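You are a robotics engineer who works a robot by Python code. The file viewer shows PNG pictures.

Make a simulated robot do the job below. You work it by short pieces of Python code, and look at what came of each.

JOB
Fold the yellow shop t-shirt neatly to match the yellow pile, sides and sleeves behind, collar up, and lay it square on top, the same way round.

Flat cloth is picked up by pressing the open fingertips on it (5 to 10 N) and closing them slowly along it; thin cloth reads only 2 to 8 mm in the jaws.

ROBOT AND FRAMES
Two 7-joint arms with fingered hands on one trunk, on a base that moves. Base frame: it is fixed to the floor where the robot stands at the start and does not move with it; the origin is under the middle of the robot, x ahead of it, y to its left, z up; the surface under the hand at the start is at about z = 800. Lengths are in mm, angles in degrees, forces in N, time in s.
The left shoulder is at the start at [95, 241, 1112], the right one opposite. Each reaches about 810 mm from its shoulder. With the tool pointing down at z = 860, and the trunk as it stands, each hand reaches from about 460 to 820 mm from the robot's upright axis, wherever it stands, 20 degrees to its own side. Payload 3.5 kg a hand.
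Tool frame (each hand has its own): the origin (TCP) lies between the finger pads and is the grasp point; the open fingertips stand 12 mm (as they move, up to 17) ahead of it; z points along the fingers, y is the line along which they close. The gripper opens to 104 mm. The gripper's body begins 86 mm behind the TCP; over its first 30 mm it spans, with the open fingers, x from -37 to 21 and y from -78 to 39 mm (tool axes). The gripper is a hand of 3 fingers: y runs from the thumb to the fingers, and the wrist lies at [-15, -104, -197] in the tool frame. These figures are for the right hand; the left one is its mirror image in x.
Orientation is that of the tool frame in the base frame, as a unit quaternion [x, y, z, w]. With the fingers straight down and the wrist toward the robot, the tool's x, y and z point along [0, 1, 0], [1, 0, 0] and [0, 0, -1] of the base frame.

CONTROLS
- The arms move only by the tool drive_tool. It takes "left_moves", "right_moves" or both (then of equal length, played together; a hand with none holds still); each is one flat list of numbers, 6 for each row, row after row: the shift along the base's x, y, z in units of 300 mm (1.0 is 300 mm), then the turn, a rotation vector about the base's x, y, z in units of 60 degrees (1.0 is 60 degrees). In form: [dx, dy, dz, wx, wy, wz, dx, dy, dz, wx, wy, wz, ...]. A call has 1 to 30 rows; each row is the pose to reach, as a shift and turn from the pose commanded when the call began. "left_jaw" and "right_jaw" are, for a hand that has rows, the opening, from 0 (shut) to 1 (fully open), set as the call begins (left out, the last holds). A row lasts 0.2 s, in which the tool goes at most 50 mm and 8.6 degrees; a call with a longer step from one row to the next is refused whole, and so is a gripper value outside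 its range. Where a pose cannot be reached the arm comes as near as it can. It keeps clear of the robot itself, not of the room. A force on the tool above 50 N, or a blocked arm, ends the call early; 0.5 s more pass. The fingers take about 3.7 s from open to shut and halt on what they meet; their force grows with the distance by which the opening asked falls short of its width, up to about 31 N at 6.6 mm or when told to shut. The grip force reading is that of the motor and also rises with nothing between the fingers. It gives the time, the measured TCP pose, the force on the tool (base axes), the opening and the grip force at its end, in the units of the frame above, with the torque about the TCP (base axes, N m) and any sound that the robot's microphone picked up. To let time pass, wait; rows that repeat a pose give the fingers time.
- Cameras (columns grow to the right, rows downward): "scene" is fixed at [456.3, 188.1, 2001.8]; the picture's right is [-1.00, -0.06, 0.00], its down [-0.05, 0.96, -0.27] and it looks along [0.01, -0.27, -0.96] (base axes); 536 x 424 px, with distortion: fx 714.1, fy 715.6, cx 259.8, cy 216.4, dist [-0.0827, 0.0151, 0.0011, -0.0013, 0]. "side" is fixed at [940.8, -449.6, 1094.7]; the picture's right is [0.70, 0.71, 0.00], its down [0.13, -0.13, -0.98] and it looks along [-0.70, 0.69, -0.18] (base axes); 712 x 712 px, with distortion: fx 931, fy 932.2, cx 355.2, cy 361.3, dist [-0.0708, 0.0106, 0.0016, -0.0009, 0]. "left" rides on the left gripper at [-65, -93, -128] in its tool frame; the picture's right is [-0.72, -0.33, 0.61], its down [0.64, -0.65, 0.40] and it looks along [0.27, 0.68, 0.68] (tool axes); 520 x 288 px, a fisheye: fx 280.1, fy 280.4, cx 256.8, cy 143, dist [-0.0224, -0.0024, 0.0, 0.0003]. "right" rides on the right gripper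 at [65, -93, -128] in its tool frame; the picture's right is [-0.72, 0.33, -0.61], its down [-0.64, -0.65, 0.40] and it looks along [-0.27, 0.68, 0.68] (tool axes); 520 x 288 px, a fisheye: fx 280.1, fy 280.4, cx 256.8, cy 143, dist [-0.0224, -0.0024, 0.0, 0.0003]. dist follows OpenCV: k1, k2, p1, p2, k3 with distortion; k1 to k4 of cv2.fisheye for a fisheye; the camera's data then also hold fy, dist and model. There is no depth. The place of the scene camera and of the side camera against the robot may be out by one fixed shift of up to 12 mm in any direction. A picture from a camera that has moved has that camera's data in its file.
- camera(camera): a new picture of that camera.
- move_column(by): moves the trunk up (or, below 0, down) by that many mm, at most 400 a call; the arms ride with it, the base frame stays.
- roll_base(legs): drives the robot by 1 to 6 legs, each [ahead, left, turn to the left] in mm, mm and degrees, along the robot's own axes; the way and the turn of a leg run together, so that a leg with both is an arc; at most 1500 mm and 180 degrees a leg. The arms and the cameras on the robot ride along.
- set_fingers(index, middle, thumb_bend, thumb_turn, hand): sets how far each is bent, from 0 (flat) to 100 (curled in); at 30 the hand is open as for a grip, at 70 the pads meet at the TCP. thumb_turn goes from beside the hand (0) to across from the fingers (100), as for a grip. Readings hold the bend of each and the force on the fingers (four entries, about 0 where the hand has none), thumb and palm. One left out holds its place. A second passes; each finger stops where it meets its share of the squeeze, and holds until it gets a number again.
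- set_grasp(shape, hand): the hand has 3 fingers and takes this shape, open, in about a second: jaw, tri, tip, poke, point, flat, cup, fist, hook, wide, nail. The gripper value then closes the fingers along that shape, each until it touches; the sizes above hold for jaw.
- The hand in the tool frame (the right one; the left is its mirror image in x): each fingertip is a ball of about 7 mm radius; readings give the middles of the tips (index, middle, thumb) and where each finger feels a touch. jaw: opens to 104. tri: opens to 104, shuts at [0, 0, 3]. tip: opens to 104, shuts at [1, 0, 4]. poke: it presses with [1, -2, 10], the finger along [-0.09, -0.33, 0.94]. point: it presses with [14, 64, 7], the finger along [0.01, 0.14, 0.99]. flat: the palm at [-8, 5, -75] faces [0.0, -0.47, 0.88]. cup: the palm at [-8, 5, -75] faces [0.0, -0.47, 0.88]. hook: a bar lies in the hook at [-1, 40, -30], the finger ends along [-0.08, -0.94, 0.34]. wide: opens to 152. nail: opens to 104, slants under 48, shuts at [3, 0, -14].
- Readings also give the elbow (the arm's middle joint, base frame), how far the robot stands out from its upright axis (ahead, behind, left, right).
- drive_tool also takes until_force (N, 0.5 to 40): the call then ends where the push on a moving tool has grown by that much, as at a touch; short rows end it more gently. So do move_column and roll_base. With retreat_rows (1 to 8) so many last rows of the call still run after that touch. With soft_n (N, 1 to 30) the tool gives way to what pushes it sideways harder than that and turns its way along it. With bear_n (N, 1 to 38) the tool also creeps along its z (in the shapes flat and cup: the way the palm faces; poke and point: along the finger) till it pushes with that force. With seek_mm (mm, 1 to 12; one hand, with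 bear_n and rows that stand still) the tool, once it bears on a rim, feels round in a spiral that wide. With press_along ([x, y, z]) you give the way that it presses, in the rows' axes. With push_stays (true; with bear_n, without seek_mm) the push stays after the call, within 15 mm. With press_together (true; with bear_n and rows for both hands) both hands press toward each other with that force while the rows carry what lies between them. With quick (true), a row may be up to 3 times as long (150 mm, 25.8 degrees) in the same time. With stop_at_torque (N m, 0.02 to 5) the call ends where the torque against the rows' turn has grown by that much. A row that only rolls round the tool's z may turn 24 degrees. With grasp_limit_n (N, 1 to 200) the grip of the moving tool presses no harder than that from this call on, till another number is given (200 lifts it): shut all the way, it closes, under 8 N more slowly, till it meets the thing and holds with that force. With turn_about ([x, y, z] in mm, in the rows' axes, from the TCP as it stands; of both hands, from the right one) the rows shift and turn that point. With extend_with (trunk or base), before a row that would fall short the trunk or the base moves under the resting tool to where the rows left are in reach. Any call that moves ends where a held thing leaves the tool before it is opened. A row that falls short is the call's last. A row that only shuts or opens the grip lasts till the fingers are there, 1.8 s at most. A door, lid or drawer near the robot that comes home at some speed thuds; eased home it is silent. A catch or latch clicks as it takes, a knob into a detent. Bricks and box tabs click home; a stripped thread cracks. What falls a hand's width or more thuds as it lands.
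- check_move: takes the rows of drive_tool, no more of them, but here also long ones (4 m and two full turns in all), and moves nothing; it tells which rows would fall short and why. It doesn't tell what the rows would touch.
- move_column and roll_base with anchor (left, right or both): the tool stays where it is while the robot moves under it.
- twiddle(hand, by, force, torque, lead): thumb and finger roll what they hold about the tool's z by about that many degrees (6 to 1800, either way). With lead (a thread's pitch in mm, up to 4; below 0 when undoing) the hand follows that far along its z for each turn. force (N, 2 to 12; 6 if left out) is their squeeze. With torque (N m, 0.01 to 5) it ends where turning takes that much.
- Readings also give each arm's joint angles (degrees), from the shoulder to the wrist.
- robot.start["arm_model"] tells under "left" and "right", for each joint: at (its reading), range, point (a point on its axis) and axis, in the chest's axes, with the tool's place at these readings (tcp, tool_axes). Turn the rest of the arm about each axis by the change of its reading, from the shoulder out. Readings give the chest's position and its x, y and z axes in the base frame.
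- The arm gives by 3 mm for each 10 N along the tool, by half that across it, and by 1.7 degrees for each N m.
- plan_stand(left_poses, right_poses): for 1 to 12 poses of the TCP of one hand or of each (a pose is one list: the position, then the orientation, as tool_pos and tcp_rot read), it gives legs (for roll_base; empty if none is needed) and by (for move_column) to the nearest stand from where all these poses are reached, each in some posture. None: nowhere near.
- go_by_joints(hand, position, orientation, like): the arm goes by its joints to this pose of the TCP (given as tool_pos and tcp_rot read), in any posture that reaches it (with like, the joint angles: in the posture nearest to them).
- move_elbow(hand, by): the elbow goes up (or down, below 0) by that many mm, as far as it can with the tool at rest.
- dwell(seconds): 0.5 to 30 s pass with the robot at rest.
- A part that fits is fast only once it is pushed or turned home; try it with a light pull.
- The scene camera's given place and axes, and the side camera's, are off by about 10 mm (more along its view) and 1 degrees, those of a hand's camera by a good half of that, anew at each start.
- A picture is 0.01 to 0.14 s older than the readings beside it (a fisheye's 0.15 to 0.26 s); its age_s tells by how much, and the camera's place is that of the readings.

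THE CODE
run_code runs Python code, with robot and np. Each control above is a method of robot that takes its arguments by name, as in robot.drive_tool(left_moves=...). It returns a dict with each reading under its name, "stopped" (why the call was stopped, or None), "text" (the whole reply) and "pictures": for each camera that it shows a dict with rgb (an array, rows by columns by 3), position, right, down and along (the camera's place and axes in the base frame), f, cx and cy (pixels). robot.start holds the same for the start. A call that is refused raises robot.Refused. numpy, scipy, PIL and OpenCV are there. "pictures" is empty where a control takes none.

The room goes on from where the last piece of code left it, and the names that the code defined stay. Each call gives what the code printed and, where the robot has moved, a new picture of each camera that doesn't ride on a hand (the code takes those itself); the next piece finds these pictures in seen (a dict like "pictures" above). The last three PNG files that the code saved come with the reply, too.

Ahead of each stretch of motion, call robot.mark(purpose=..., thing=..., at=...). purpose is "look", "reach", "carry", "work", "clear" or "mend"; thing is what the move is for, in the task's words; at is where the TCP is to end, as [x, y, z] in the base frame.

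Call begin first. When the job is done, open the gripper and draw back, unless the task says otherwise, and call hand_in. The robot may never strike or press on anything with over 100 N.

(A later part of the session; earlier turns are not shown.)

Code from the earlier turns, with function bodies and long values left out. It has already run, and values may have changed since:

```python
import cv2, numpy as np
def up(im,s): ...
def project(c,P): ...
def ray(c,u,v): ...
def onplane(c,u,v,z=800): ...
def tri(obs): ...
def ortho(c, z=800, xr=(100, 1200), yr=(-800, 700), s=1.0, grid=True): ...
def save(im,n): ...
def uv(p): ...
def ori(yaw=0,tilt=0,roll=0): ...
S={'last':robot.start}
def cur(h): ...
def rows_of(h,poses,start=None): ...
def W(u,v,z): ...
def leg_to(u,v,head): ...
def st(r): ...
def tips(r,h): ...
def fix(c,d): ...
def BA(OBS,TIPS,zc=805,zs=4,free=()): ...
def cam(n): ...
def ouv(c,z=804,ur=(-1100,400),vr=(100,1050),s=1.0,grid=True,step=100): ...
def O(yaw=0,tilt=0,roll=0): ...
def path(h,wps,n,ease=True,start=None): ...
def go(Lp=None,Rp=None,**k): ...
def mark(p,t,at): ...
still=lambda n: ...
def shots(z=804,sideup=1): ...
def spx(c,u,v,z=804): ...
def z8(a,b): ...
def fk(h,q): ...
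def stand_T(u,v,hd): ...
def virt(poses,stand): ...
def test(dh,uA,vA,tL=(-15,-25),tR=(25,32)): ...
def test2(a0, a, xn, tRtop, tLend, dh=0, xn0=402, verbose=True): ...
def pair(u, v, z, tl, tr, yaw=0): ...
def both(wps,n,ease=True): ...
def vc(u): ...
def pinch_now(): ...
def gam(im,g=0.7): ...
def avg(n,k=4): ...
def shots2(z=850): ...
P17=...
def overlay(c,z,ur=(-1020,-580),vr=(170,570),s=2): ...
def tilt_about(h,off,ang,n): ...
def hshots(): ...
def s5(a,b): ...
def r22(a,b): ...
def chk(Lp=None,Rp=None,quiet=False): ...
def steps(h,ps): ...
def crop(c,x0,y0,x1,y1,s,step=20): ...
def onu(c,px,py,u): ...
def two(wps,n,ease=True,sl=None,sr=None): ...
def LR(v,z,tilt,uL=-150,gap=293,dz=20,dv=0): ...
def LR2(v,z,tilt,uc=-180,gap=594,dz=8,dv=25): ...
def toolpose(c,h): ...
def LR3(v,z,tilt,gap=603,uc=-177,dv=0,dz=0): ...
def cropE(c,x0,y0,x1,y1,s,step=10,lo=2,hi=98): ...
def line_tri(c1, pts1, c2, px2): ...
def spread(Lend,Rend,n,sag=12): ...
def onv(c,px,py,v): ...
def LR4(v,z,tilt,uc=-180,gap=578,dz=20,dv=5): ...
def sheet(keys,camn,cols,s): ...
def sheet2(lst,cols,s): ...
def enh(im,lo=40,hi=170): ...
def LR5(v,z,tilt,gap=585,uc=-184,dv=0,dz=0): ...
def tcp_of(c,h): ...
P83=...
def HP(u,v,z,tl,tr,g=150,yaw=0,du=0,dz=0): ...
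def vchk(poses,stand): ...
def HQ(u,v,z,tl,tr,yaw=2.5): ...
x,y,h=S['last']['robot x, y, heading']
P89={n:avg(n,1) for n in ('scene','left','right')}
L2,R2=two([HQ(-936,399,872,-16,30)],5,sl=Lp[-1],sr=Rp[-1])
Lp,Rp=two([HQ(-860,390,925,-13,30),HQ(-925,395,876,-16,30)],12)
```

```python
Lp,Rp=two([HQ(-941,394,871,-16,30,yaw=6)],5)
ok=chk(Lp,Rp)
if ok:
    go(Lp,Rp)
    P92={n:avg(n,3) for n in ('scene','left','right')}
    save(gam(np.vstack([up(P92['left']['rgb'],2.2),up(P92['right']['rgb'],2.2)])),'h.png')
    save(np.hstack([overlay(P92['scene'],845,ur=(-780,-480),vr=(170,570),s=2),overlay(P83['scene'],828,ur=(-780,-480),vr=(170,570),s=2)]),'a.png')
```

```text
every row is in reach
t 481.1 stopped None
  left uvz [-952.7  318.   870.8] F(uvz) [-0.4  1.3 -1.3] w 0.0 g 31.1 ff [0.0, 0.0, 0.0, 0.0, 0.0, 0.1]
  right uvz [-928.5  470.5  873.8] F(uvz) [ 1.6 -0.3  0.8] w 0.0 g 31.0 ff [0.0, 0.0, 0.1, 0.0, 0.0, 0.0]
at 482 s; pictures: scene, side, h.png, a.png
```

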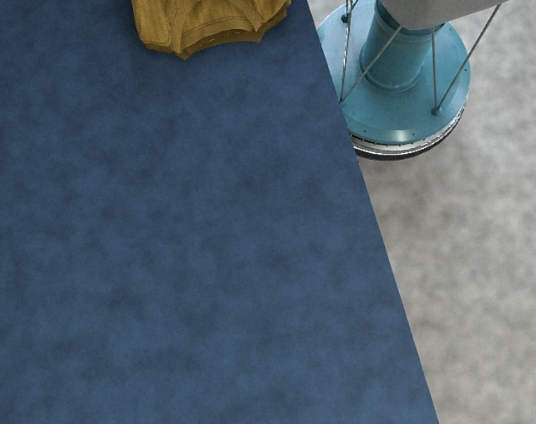

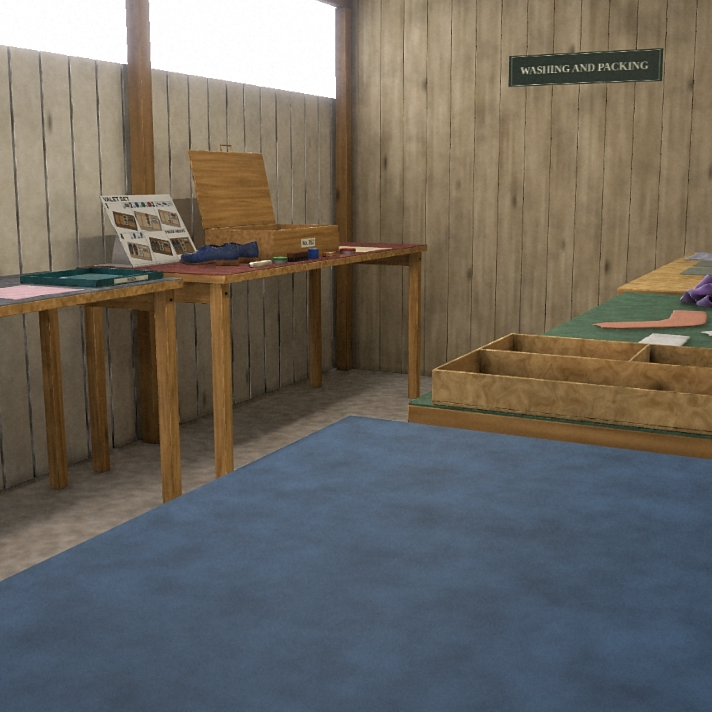

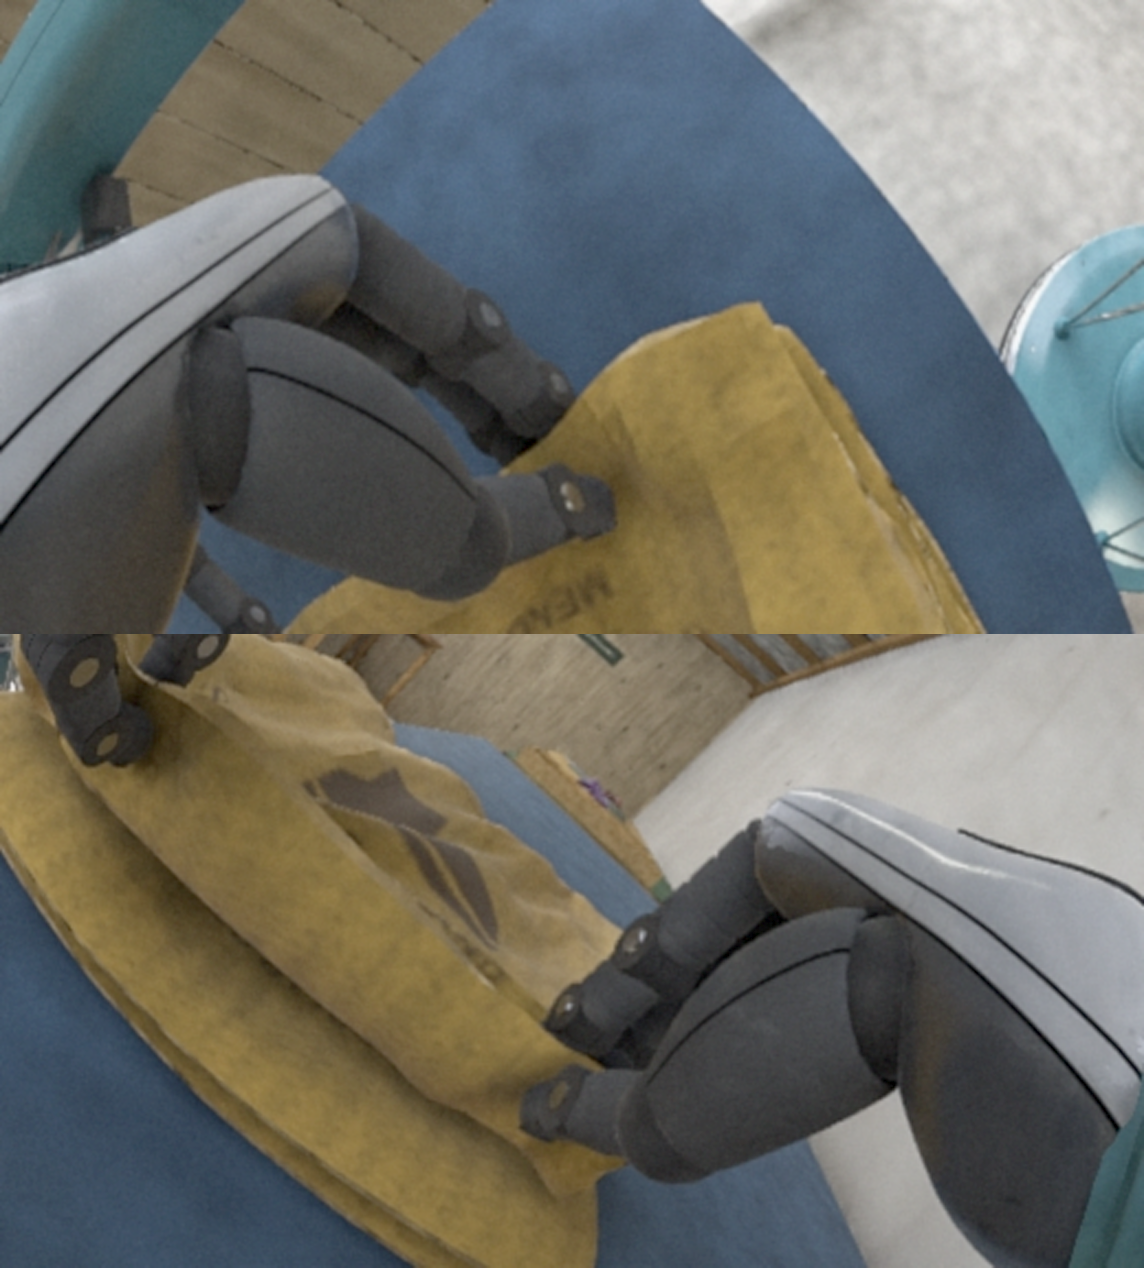

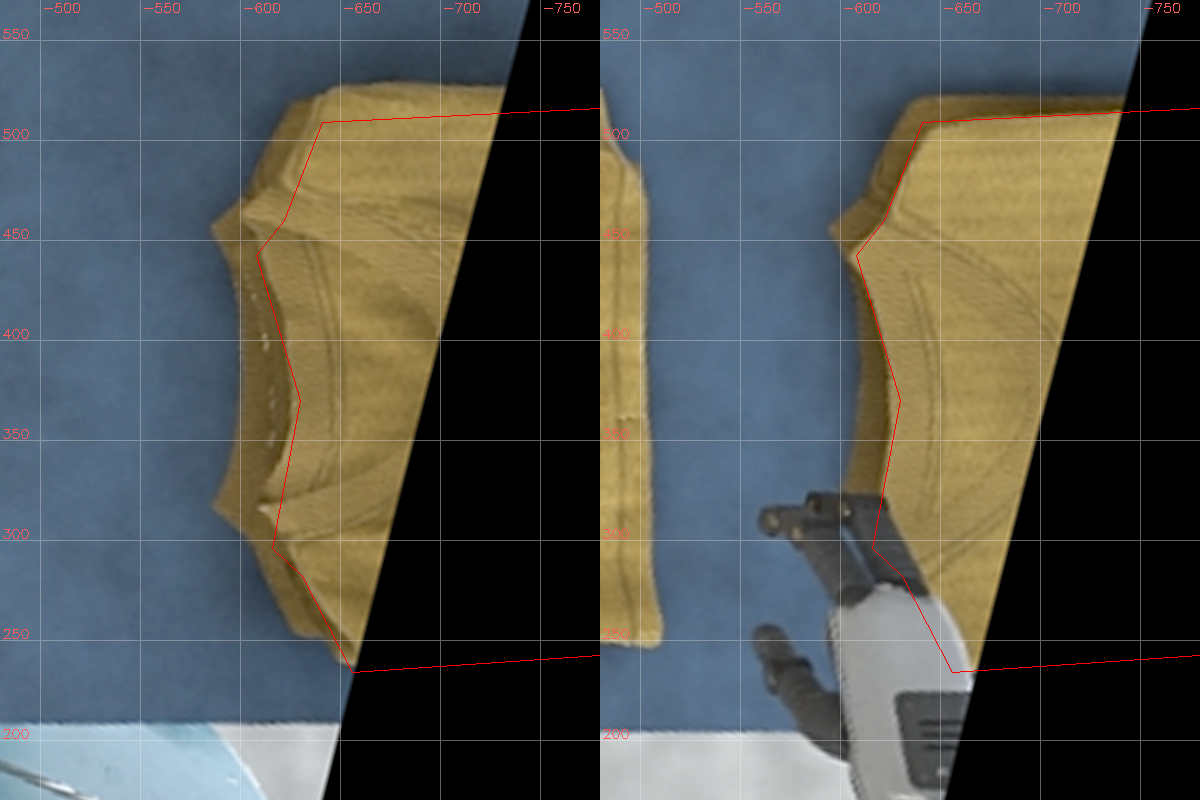

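```python
Lp,Rp=two([HQ(-942,394,875,-15,29,yaw=6)],5,ease=False)
L2,R2=two([HQ(-944,394,905,-12,22,yaw=5),(((W(-915,300,1000),O(-88,0)),(W(-915,480,1000),O(90,0))))],10,sl=Lp[-1],sr=Rp[-1])
print(steps('left',Lp+L2),steps('right',Rp+R2))
if chk(Lp+L2,Rp+R2):
    mark('clear','yellow t-shirt',R2[-1][0])
    go(Lp+L2,Rp+R2,left_jaw=0.62,right_jaw=0.62)
    P93={n:avg(n,5) for n in ('scene','left','right')}
    save(gam(np.vstack([up(P93['left']['rgb'],2.2),up(P93['right']['rgb'],2.2)])),'h.png')
    save(np.hstack([overlay(P93['right'],855),overlay(P93['scene'],845,ur=(-780,-580))]),'a.png')
```

```text
(np.float64(16.7), np.float64(2.0)) (np.float64(15.3), np.float64(3.7))
   every row is in reach
t 485.3 stopped None
  left uvz [-915.7  299.9 1000.5] F(uvz) [-0.7  0.9 -0.9] w 63.8 g 0.1 ff [0.0, 0.0, 0.0, 0.1, 0.0, 0.0]
  right uvz [-916.1  480.3 1000.1] F(uvz) [-0.3 -0.5  0.1] w 63.1 g 0.0 ff [0.0, 0.0, 0.0, 0.1, 0.0, 0.1]
at 485 s; pictures: scene, side, h.png, a.png
```

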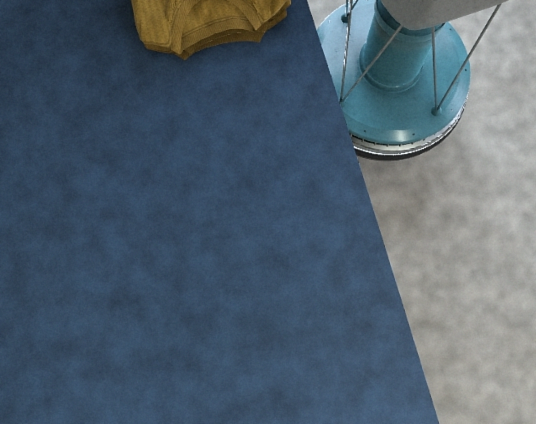

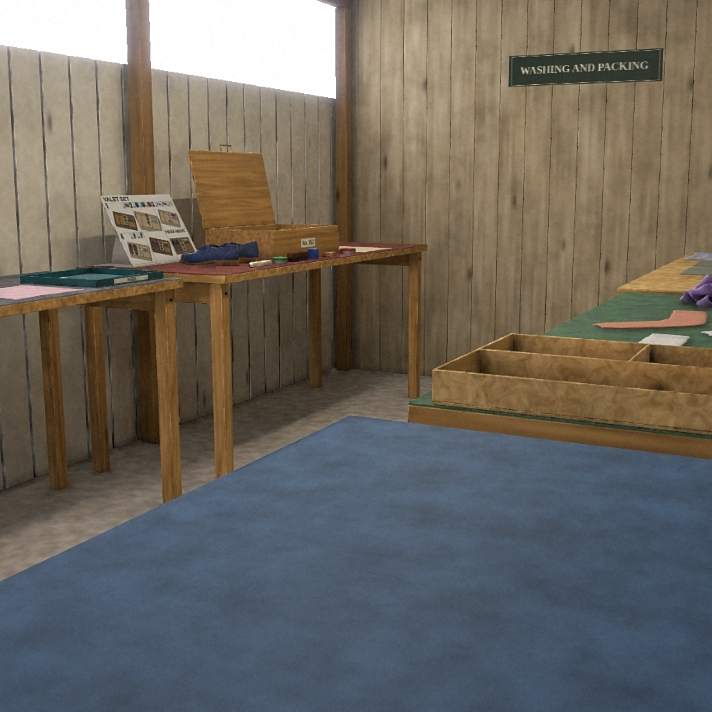

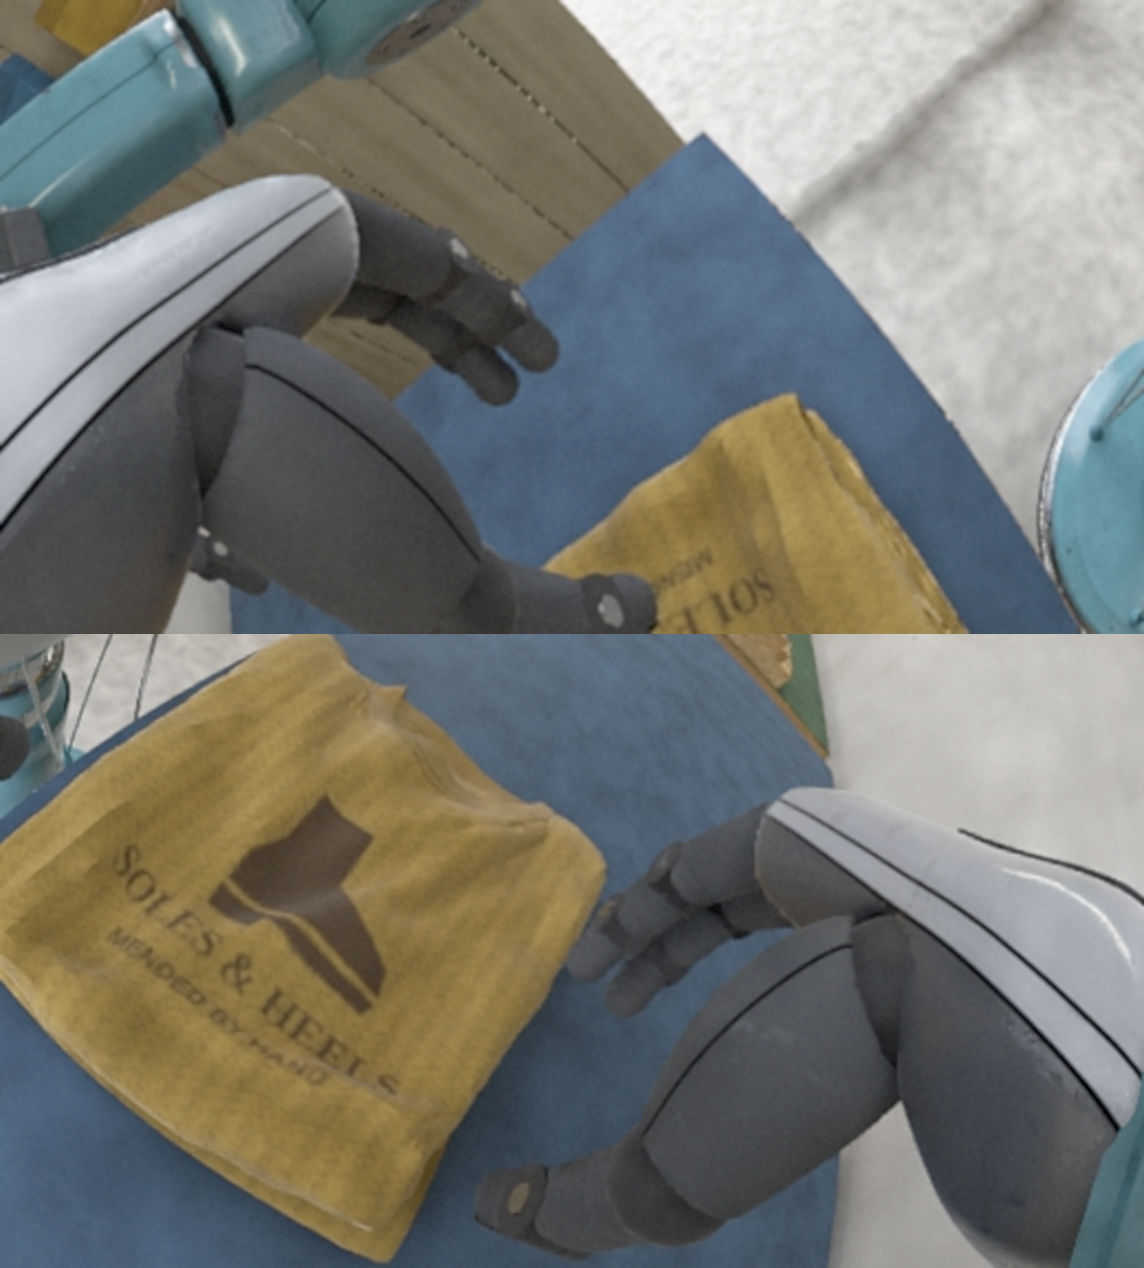

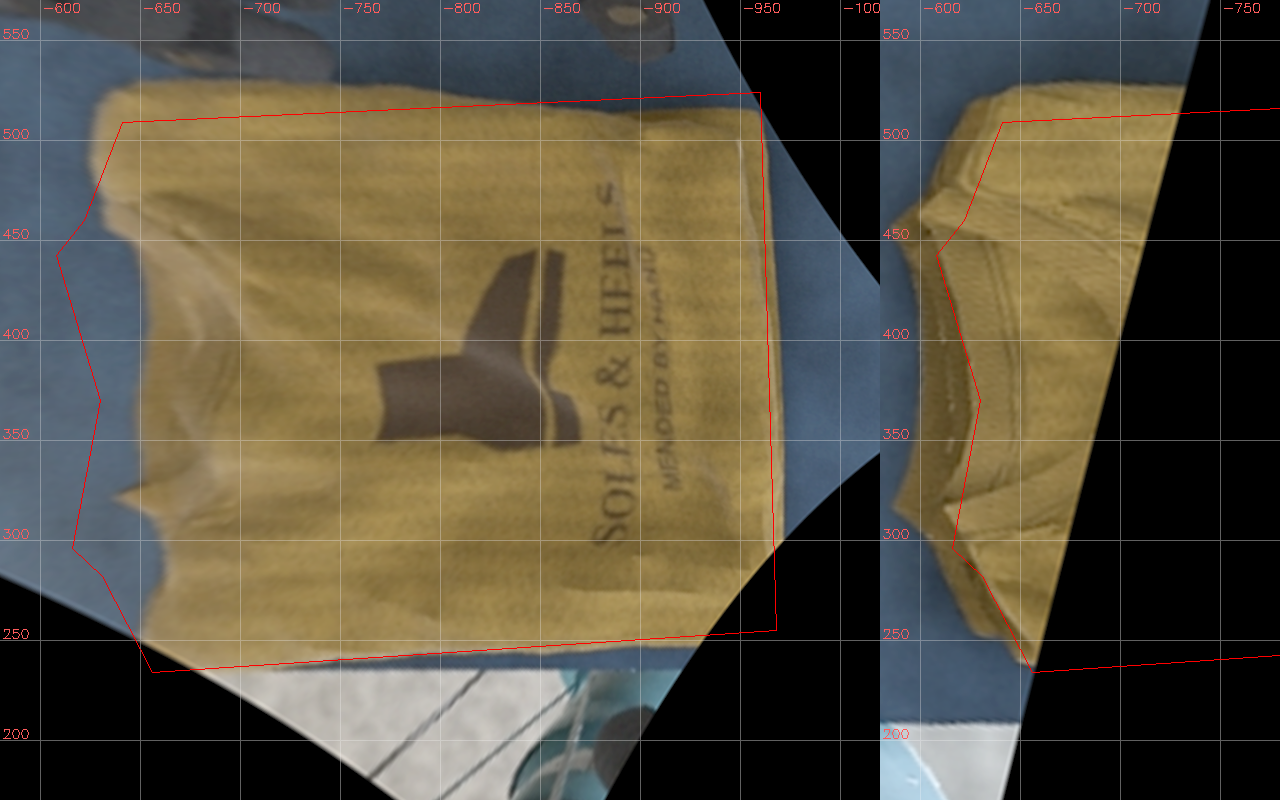

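```python
Lp=path('left',[(W(-760,320,1060),O(-65,3)),(W(-560,375,1070),O(-35,5))],14)
Rp=path('right',[(W(-960,450,1060),O(62,3)),(W(-990,390,1070),O(30,5))],14)
print(steps('left',Lp),steps('right',Rp))
if chk(Lp,Rp):
    mark('clear','yellow t-shirt',W(-990,190,1070))
    go(Lp,Rp,left_jaw=1,right_jaw=1)
    P94={n:avg(n,4) for n in ('scene','left','right')}
    st(robot.roll_base(legs=[[-220,0,0]]))
    P95={n:avg(n,6) for n in ('scene','left','right')}
    save(gam(np.vstack([np.hstack([up(P['left']['rgb'],1.7),up(P['right']['rgb'],1.7)]) for P in (P94,P95)])),'h.png')
    save(np.hstack([overlay(P95['left'],858),overlay(P95['right'],858)]),'a.png')
```

```text
(np.float64(32.6), np.float64(4.8)) (np.float64(14.3), np.float64(5.3))
   every row is in reach
t 488.6 stopped None
  left uvz [-559.9  375.1 1069.6] F(uvz) [-1.   1.1 -1.1] w 101.4 g 0.0 ff [0.1, 0.1, 0.0, 0.1, 0.0, 0.0]
  right uvz [-989.7  390.  1069.5] F(uvz) [ 0.9 -0.  -0.5] w 99.1 g 0.0 ff [0.1, 0.1, 0.0, 0.1, 0.1, 0.0]
t 490.7 stopped None
  left uvz [-561.7  154.5 1069.6] F(uvz) [ 0.   1.2 -0.3] w 101.4 g 0.0 ff [0.0, 0.0, 0.1, 0.0, 0.1, 0.0]
  right uvz [-991.6  171.8 1069.4] F(uvz) [-0.1  0.2 -0.2] w 99.1 g 0.1 ff [0.1, 0.0, 0.0, 0.1, 0.0, 0.0]
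at 491 s; pictures: scene, side, h.png, a.png
```

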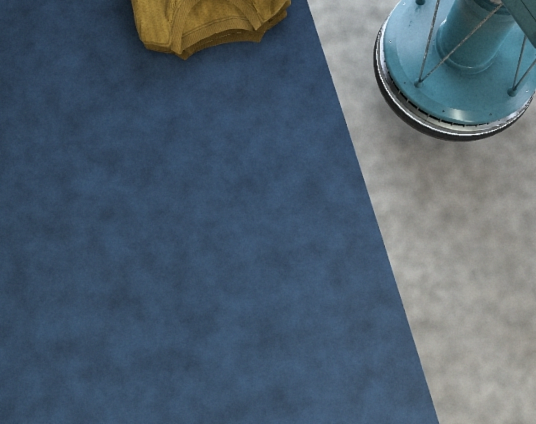

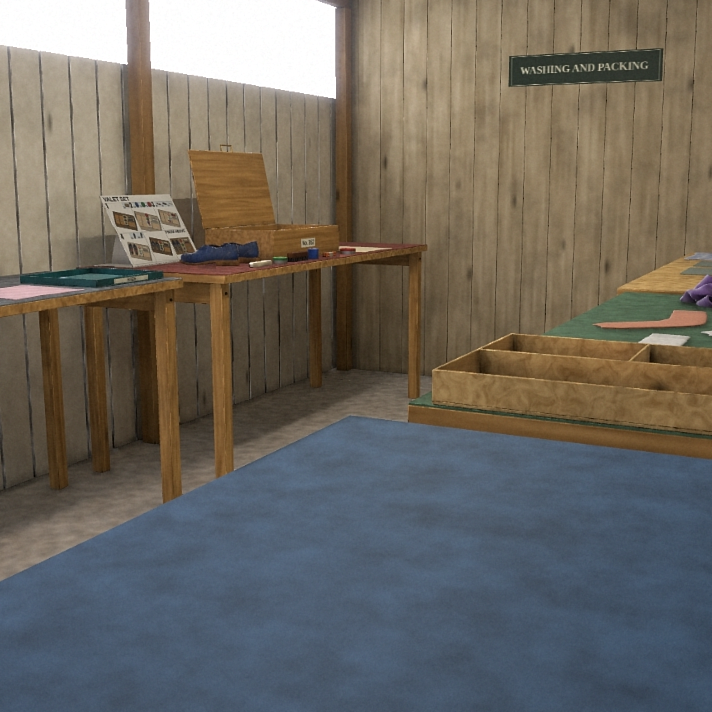

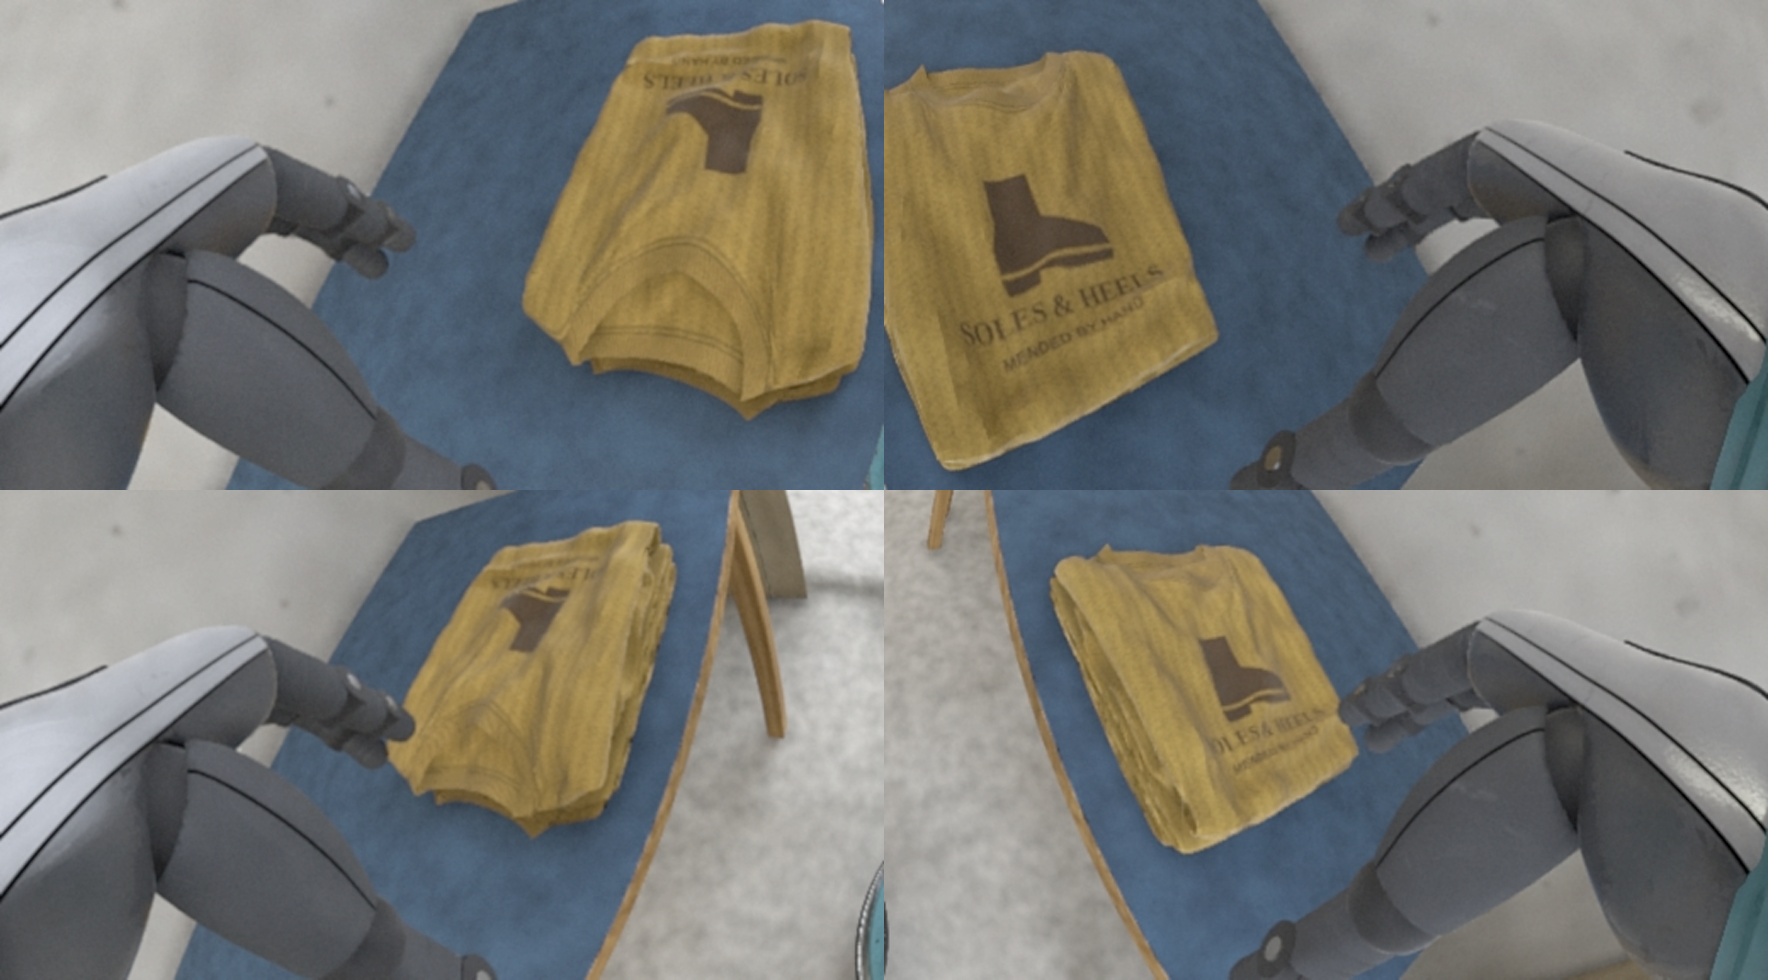

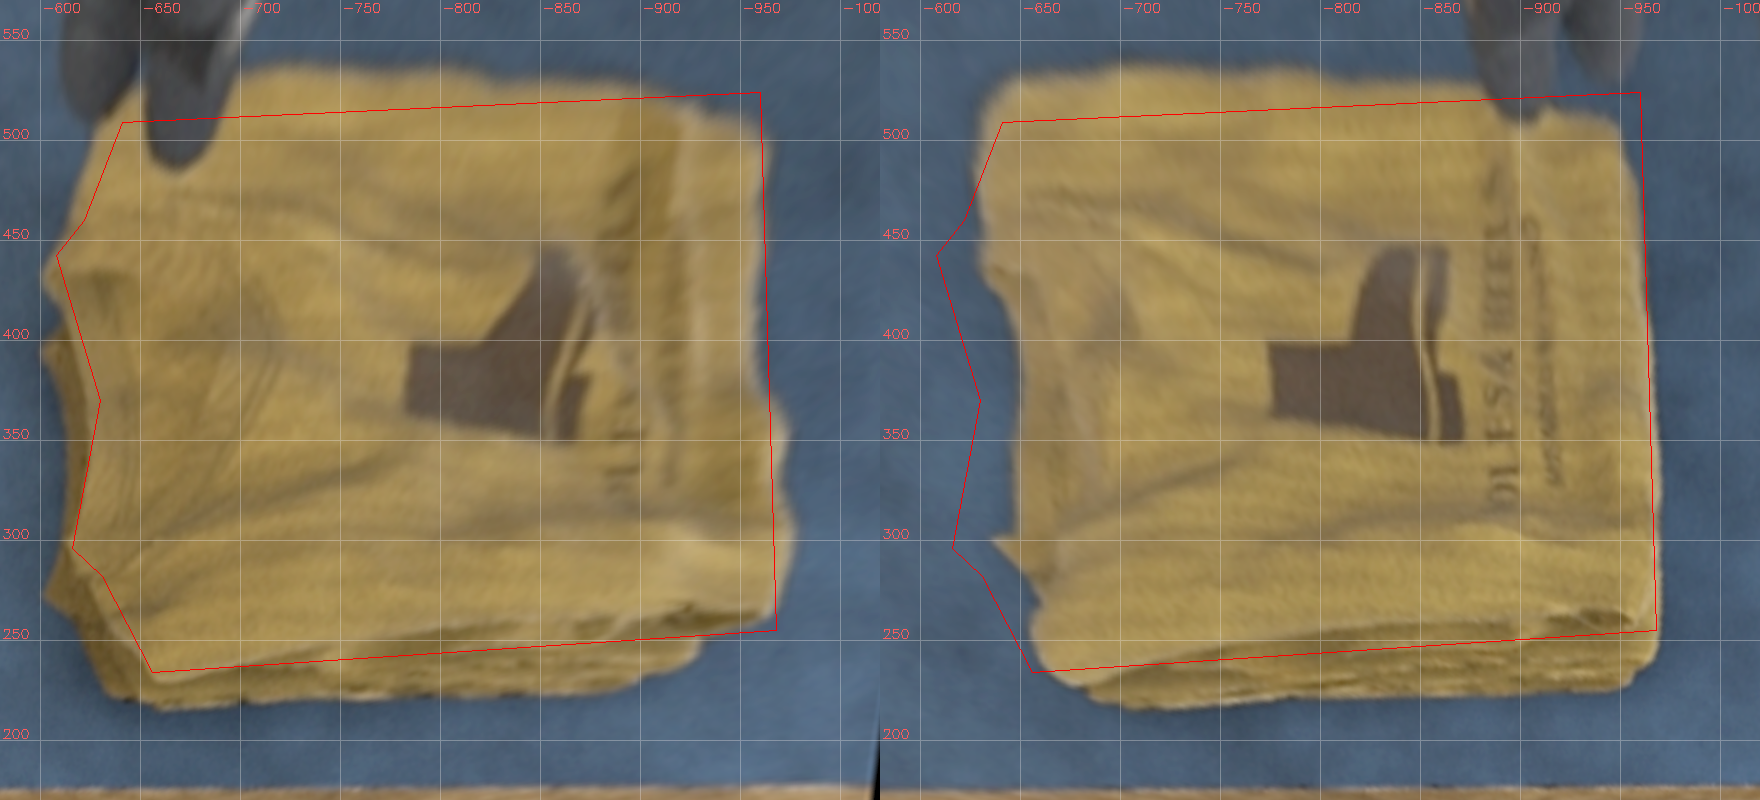

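```python
s=1.7
def LP(P,x,y,row=0): return (P['left'],x/s,(y-490*row)/s)
def RP(P,x,y,row=0): return (P['right'],(x-884)/s,(y-490*row)/s)
obs=dict(boot_top_near=[LP(P94,745,173),RP(P94,984,181),RP(P95,1200,639,1)],
 boot_top_far=[LP(P94,704,168),RP(P94,1025,175),RP(P95,1225,636,1)],
 near_tip=[LP(P94,747,398),RP(P94,922,66),RP(P95,1107,544,1)],
 far_tip=[LP(P94,577,364),RP(P94,1050,53)],
 fold_near=[LP(P94,849,26),RP(P94,943,462),RP(P95,1200,838,1)],
 fold_far=[LP(P94,640,42),RP(P94,1212,325)],
 shoulder_far=[LP(P94,525,308),RP(P94,1110,58)],
 shoulder_near=[LP(P94,857,366),LP(P95,604,790,1)])
for k,o in obs.items():
    p,e=tri(o);print(k,uv(p).round(),e)
save(np.hstack([overlay(P94['left'],858),overlay(P94['right'],858)]),'a.png')
```

```text
boot_top_near [-779.  356.  863.] [1.4, 1.9, 2.7]
boot_top_far [-780.  392.  864.] [0.6, 1.8, 1.5]
near_tip [-616.  316.  837.] [0.5, 1.1, 1.1]
far_tip [-604.  466.  828.] [2.5, 2.5]
fold_near [-962.  259.  860.] [1.0, 1.7, 1.1]
fold_far [-947.  498.  862.] [0.4, 0.4]
shoulder_far [-633.  527.  848.] [2.5, 2.5]
shoulder_near [-660.  240.  833.] [2.9, 2.9]
at 491 s; pictures: a.png
```

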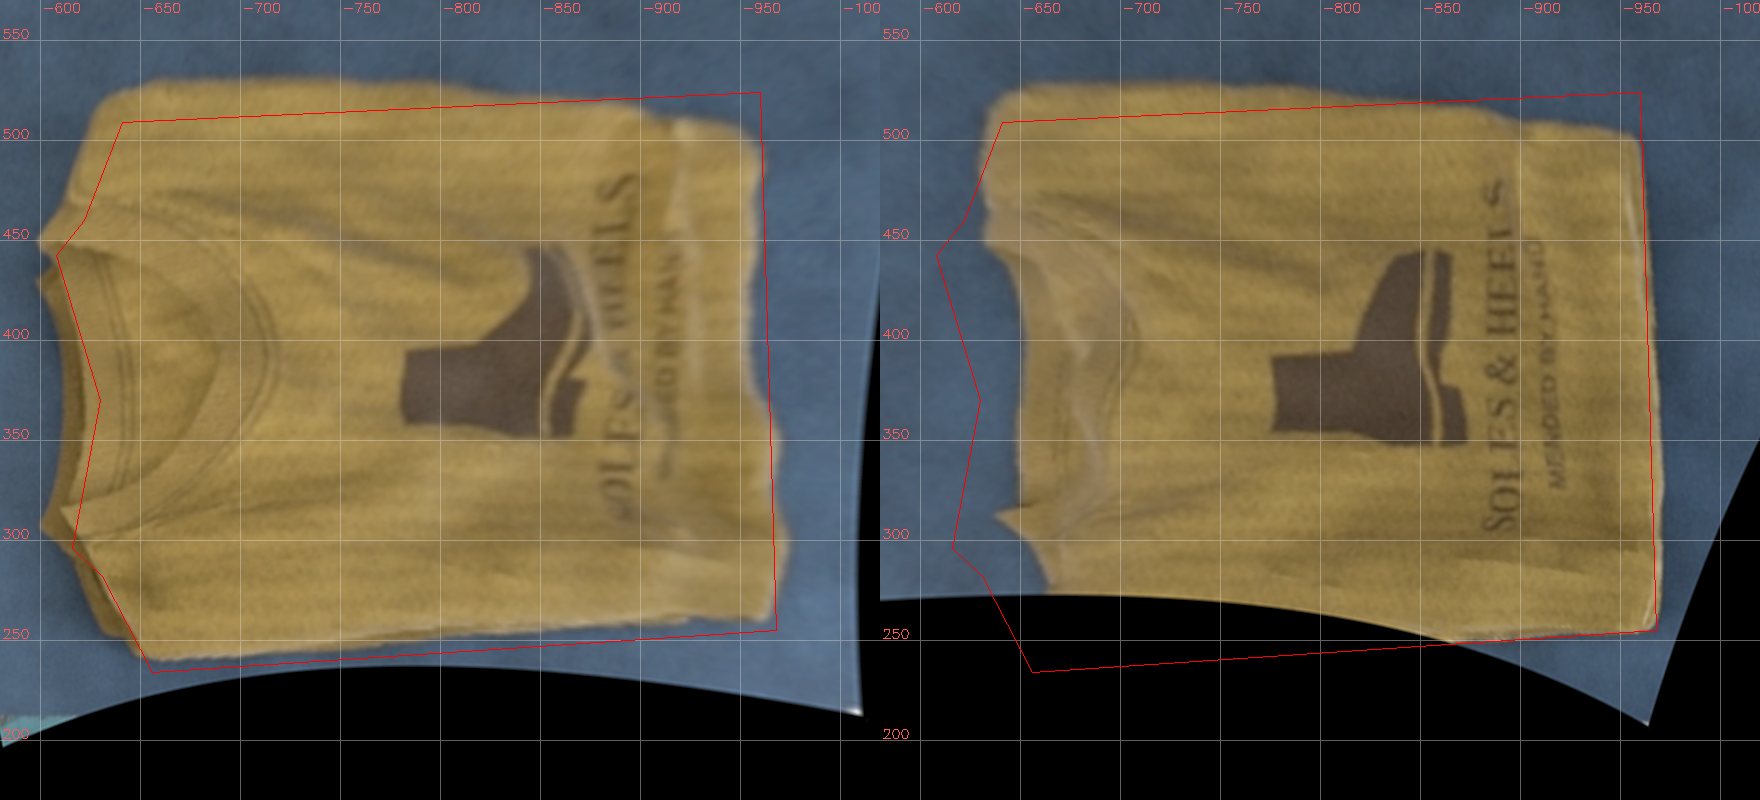

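Request:
hand_in()

```text
Handed in.
```

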